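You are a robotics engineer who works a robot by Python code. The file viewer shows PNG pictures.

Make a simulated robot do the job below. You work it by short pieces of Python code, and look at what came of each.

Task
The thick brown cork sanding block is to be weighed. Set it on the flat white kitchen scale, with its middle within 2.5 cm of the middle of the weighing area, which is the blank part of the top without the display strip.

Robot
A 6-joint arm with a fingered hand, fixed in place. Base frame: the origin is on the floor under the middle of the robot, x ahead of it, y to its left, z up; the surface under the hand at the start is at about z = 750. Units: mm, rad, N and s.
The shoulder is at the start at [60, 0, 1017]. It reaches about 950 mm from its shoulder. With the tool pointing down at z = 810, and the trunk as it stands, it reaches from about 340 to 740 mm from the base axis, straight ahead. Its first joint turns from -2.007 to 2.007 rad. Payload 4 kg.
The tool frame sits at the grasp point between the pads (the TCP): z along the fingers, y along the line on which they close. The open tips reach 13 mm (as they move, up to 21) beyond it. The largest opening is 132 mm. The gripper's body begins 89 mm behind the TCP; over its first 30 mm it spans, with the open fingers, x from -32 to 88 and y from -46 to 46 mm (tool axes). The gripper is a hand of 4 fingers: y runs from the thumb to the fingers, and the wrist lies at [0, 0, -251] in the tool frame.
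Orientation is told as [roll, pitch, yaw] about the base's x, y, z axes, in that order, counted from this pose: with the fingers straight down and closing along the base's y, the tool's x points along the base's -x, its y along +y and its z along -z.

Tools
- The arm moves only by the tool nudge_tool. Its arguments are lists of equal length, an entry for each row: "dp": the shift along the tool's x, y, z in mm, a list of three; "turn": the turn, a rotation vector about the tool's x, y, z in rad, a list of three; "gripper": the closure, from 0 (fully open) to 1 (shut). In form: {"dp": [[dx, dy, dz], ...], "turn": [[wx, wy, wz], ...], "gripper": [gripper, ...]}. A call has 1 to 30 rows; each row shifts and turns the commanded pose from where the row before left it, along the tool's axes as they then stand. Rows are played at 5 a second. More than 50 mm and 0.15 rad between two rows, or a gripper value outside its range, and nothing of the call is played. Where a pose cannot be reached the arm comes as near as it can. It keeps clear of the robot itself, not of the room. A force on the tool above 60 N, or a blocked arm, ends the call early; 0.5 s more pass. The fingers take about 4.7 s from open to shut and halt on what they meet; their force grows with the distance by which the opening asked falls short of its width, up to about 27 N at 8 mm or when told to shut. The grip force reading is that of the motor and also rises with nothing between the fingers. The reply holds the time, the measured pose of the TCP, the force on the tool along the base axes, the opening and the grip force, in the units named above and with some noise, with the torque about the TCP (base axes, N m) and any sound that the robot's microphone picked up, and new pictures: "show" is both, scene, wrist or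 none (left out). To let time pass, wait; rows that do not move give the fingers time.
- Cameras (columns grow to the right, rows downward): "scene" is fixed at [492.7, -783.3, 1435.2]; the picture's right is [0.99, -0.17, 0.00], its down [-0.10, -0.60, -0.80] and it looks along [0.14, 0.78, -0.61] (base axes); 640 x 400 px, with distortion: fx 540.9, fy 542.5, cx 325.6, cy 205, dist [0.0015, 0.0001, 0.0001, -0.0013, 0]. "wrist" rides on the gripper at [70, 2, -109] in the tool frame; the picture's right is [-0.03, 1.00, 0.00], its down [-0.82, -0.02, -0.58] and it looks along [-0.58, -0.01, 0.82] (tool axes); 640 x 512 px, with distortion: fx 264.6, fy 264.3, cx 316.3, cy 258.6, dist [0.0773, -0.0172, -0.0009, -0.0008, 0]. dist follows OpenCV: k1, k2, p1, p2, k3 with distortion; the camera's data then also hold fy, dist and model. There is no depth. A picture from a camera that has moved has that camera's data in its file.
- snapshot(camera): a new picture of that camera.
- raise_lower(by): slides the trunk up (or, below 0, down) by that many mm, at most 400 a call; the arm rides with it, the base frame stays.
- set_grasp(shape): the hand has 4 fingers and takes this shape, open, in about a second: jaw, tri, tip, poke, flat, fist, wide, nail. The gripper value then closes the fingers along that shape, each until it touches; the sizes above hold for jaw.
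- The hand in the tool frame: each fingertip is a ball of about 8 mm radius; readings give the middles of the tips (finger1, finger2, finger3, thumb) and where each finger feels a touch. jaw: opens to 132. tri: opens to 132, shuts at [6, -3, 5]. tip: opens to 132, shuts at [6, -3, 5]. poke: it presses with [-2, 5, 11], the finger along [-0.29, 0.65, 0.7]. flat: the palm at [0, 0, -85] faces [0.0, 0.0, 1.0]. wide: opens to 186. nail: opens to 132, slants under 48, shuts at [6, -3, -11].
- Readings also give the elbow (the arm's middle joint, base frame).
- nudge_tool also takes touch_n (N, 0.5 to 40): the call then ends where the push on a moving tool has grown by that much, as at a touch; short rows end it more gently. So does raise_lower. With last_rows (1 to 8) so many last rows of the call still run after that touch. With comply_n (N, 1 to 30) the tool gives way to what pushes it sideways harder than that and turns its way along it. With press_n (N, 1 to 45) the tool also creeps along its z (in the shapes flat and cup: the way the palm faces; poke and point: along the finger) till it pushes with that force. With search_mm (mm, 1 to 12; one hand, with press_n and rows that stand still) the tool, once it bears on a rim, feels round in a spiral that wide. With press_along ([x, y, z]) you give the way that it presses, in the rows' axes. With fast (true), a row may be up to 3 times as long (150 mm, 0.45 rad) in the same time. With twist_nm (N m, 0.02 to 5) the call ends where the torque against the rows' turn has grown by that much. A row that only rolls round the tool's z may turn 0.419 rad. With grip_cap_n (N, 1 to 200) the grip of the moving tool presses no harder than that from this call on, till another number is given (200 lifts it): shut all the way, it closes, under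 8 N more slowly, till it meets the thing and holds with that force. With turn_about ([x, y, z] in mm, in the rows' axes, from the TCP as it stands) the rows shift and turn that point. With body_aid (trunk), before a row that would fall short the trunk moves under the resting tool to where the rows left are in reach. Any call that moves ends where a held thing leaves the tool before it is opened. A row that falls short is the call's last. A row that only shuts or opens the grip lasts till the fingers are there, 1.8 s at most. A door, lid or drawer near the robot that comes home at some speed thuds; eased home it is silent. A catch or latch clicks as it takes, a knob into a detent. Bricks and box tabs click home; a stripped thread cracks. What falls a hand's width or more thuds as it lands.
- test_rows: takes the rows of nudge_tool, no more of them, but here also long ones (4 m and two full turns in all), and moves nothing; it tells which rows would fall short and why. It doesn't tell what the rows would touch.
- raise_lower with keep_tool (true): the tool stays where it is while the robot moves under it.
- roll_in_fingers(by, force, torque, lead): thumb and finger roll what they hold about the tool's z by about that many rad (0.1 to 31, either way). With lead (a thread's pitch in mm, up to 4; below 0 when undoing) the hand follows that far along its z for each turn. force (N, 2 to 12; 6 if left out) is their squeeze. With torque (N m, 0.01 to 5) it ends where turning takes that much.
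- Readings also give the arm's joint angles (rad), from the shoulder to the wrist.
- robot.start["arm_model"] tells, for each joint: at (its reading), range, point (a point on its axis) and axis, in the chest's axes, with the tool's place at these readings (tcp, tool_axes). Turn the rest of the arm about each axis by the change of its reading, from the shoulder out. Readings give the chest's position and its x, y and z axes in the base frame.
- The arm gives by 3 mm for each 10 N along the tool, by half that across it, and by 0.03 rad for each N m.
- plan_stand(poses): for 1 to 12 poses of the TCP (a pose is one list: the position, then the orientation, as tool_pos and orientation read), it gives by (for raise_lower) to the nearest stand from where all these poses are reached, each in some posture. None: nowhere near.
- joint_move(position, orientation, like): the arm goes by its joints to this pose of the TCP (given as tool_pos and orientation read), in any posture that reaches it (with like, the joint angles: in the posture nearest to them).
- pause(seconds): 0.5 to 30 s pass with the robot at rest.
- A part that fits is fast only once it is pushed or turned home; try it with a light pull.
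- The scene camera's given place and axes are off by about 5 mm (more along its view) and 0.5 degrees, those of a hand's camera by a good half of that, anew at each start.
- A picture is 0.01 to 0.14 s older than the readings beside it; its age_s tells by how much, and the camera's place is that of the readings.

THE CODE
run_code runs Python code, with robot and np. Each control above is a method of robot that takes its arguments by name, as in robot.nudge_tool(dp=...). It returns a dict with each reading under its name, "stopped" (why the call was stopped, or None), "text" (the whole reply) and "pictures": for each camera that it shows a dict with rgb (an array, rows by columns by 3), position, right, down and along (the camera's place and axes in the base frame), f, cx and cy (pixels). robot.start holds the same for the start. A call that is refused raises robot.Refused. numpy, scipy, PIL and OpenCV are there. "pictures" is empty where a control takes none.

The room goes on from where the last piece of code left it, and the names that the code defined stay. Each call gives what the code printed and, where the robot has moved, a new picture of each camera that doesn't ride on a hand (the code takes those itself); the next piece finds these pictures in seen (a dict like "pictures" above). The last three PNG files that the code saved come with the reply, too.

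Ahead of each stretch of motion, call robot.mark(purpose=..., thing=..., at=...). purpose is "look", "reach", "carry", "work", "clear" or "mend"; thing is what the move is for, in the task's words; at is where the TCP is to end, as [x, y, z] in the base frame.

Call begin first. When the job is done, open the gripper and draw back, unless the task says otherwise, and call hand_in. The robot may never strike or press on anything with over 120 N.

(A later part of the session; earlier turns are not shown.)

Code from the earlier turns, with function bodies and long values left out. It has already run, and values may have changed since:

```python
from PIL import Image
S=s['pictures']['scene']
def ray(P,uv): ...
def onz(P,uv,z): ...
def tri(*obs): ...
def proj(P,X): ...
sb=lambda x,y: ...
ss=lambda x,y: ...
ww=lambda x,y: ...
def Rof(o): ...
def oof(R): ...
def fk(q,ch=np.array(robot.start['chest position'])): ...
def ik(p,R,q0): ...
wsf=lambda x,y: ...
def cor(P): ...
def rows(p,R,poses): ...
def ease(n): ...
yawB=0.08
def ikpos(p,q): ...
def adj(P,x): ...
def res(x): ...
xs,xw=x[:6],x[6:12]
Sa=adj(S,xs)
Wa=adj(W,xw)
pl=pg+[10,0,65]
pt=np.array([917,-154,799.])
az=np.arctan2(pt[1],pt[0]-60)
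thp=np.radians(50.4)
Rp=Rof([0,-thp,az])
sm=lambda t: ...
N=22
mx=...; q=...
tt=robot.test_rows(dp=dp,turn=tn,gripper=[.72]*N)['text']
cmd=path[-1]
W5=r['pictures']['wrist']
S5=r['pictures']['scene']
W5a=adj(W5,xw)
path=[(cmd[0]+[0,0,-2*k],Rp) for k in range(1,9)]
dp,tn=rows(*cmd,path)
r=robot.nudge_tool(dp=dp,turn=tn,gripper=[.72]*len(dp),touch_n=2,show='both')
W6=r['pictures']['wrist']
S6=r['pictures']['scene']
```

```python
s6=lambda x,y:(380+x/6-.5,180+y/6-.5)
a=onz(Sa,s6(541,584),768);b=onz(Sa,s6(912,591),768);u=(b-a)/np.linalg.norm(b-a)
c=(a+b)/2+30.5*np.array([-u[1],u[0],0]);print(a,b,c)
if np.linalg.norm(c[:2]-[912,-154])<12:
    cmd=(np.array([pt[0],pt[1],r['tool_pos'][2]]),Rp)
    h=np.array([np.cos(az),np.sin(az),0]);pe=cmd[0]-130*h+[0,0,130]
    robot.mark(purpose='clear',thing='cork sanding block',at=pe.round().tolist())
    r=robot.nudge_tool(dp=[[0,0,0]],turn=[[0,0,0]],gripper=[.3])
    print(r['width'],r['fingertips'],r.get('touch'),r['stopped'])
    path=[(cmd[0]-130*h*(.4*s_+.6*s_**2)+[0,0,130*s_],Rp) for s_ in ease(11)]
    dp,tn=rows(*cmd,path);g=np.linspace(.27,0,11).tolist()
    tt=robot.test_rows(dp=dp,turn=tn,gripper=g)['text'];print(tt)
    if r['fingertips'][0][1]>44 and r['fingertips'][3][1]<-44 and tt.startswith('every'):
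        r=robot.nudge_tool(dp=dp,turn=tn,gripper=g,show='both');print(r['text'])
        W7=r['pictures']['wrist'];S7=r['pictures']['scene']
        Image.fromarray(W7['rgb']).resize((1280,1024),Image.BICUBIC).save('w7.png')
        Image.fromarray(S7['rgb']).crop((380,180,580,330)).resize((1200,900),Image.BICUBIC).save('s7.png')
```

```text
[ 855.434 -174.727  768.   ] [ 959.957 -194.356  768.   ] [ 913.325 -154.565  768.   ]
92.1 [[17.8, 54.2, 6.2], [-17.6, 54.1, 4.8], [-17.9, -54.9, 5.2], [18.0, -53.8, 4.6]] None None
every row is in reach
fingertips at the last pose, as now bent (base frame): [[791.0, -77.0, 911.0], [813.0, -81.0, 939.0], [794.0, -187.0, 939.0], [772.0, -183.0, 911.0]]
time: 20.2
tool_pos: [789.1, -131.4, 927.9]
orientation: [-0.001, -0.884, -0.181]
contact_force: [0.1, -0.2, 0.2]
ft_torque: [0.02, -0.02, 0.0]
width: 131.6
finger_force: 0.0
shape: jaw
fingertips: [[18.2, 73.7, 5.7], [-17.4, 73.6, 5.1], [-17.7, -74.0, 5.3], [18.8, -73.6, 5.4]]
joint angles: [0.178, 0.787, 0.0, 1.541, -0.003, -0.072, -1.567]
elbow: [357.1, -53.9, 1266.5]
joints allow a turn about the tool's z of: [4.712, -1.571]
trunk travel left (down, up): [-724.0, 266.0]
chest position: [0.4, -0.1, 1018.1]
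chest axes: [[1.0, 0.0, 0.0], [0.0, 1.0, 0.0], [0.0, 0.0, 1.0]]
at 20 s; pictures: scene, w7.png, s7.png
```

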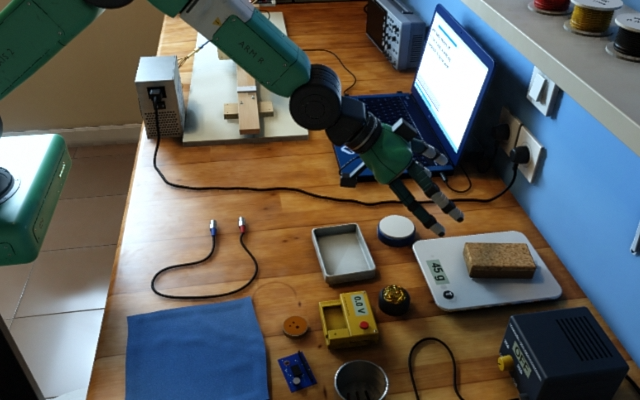

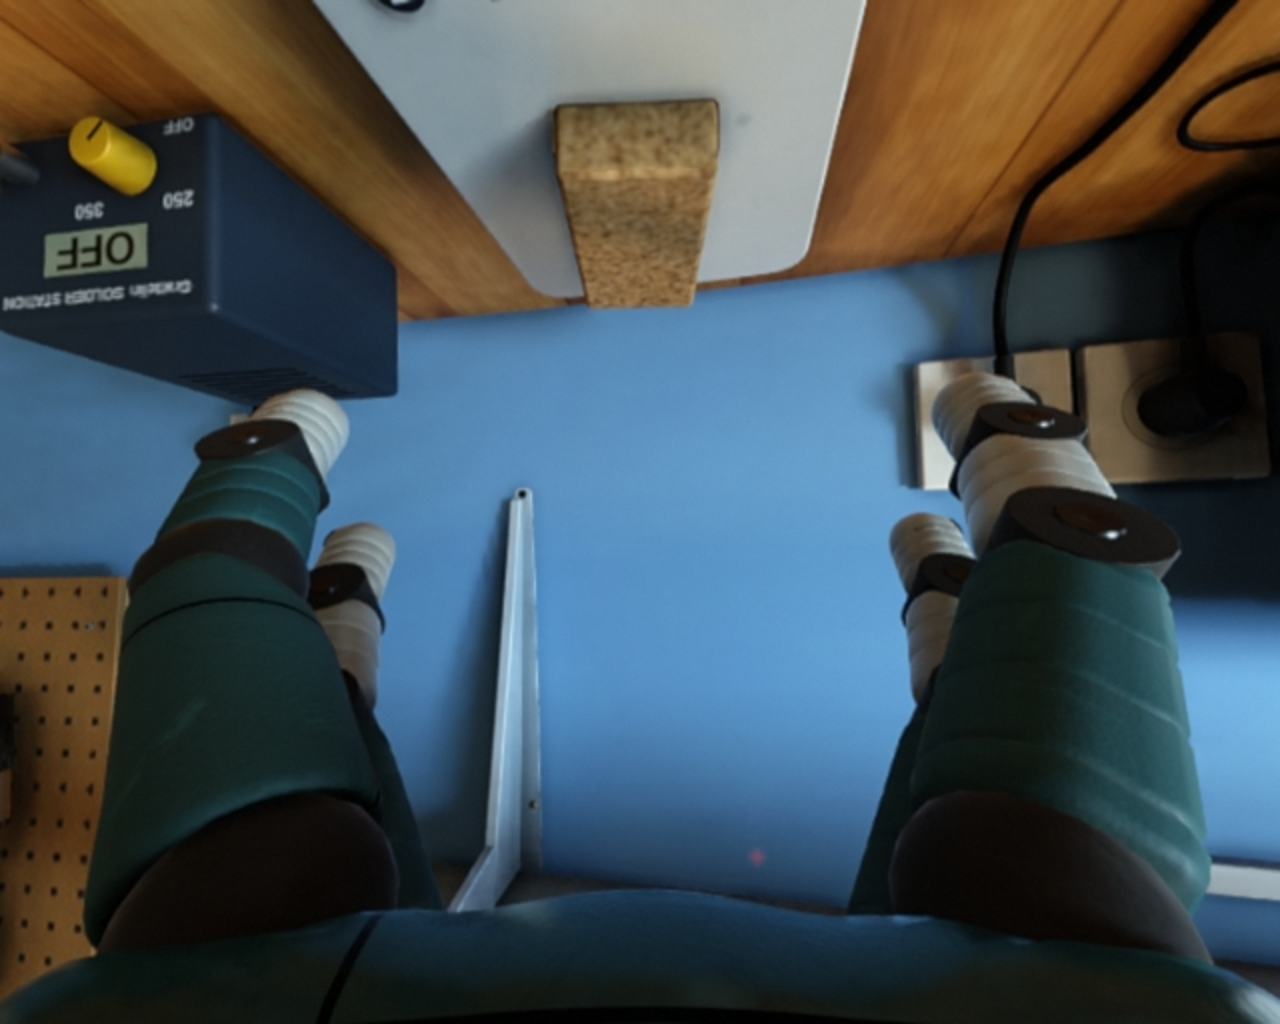

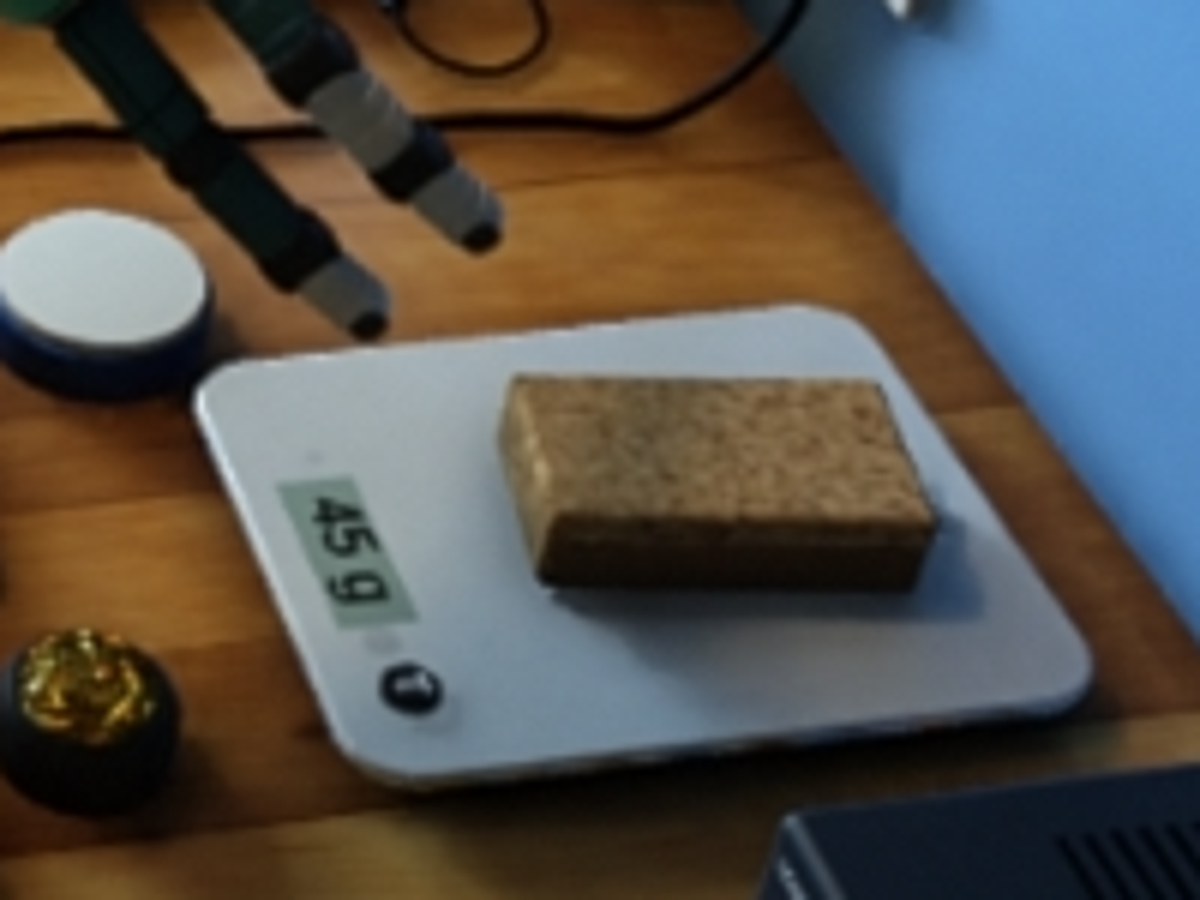

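```python
C=np.array([onz(Sa,s6(*u),796) for u in [(514,374),(877,380),(936,522),(558,514)]]);print(C,C.mean(0),np.linalg.norm(C.mean(0)[:2]-[912,-154]))
Image.fromarray(np.vstack([S['rgb'][190:],S7['rgb'][190:]])).resize((1280,840),Image.BICUBIC).save('cmp.png')
```

```text
[[ 864.78  -116.742  796.   ]
 [ 970.403 -136.27   796.   ]
 [ 959.647 -194.93   796.   ]
 [ 855.314 -174.958  796.   ]] [ 912.536 -155.725  796.   ] 1.8063932404799428
at 20 s; pictures: cmp.png
```

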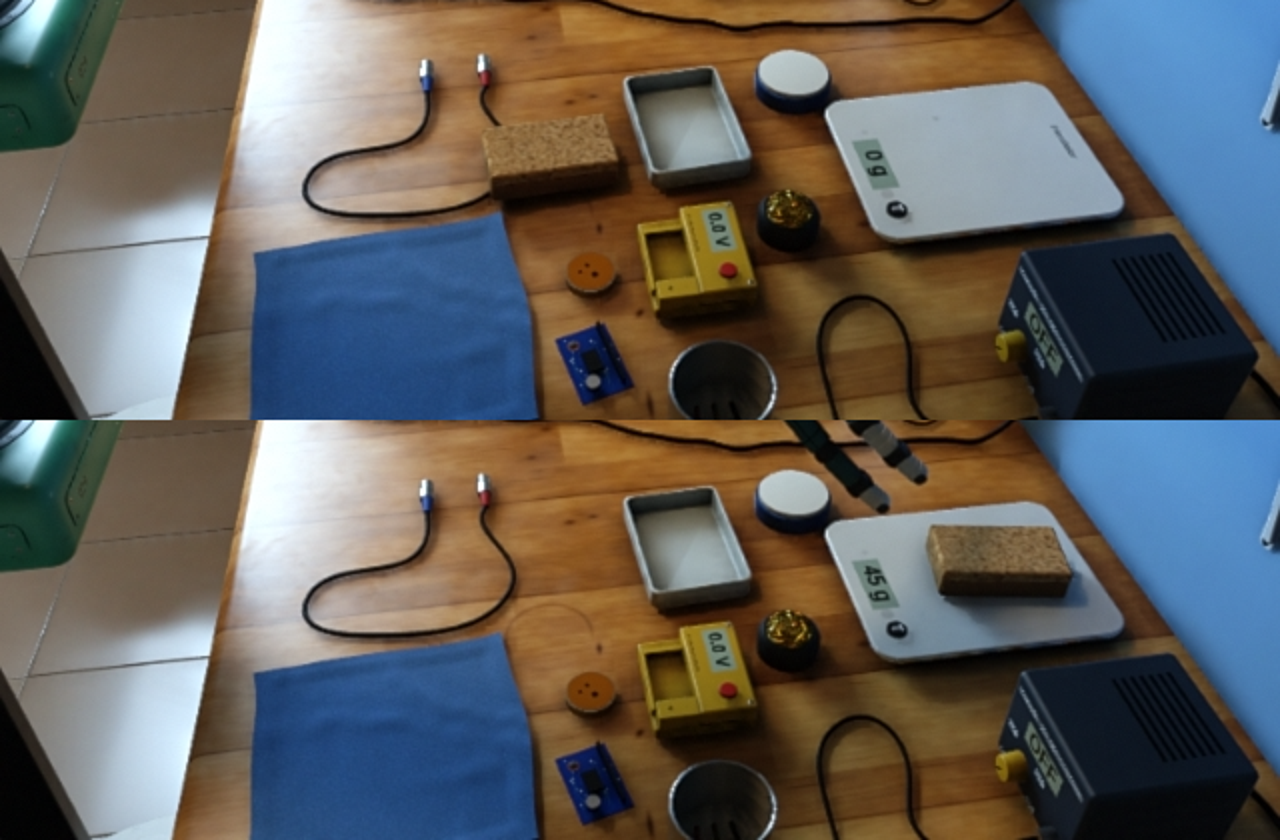

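Request:
hand_in()

```text
Handed in.
```

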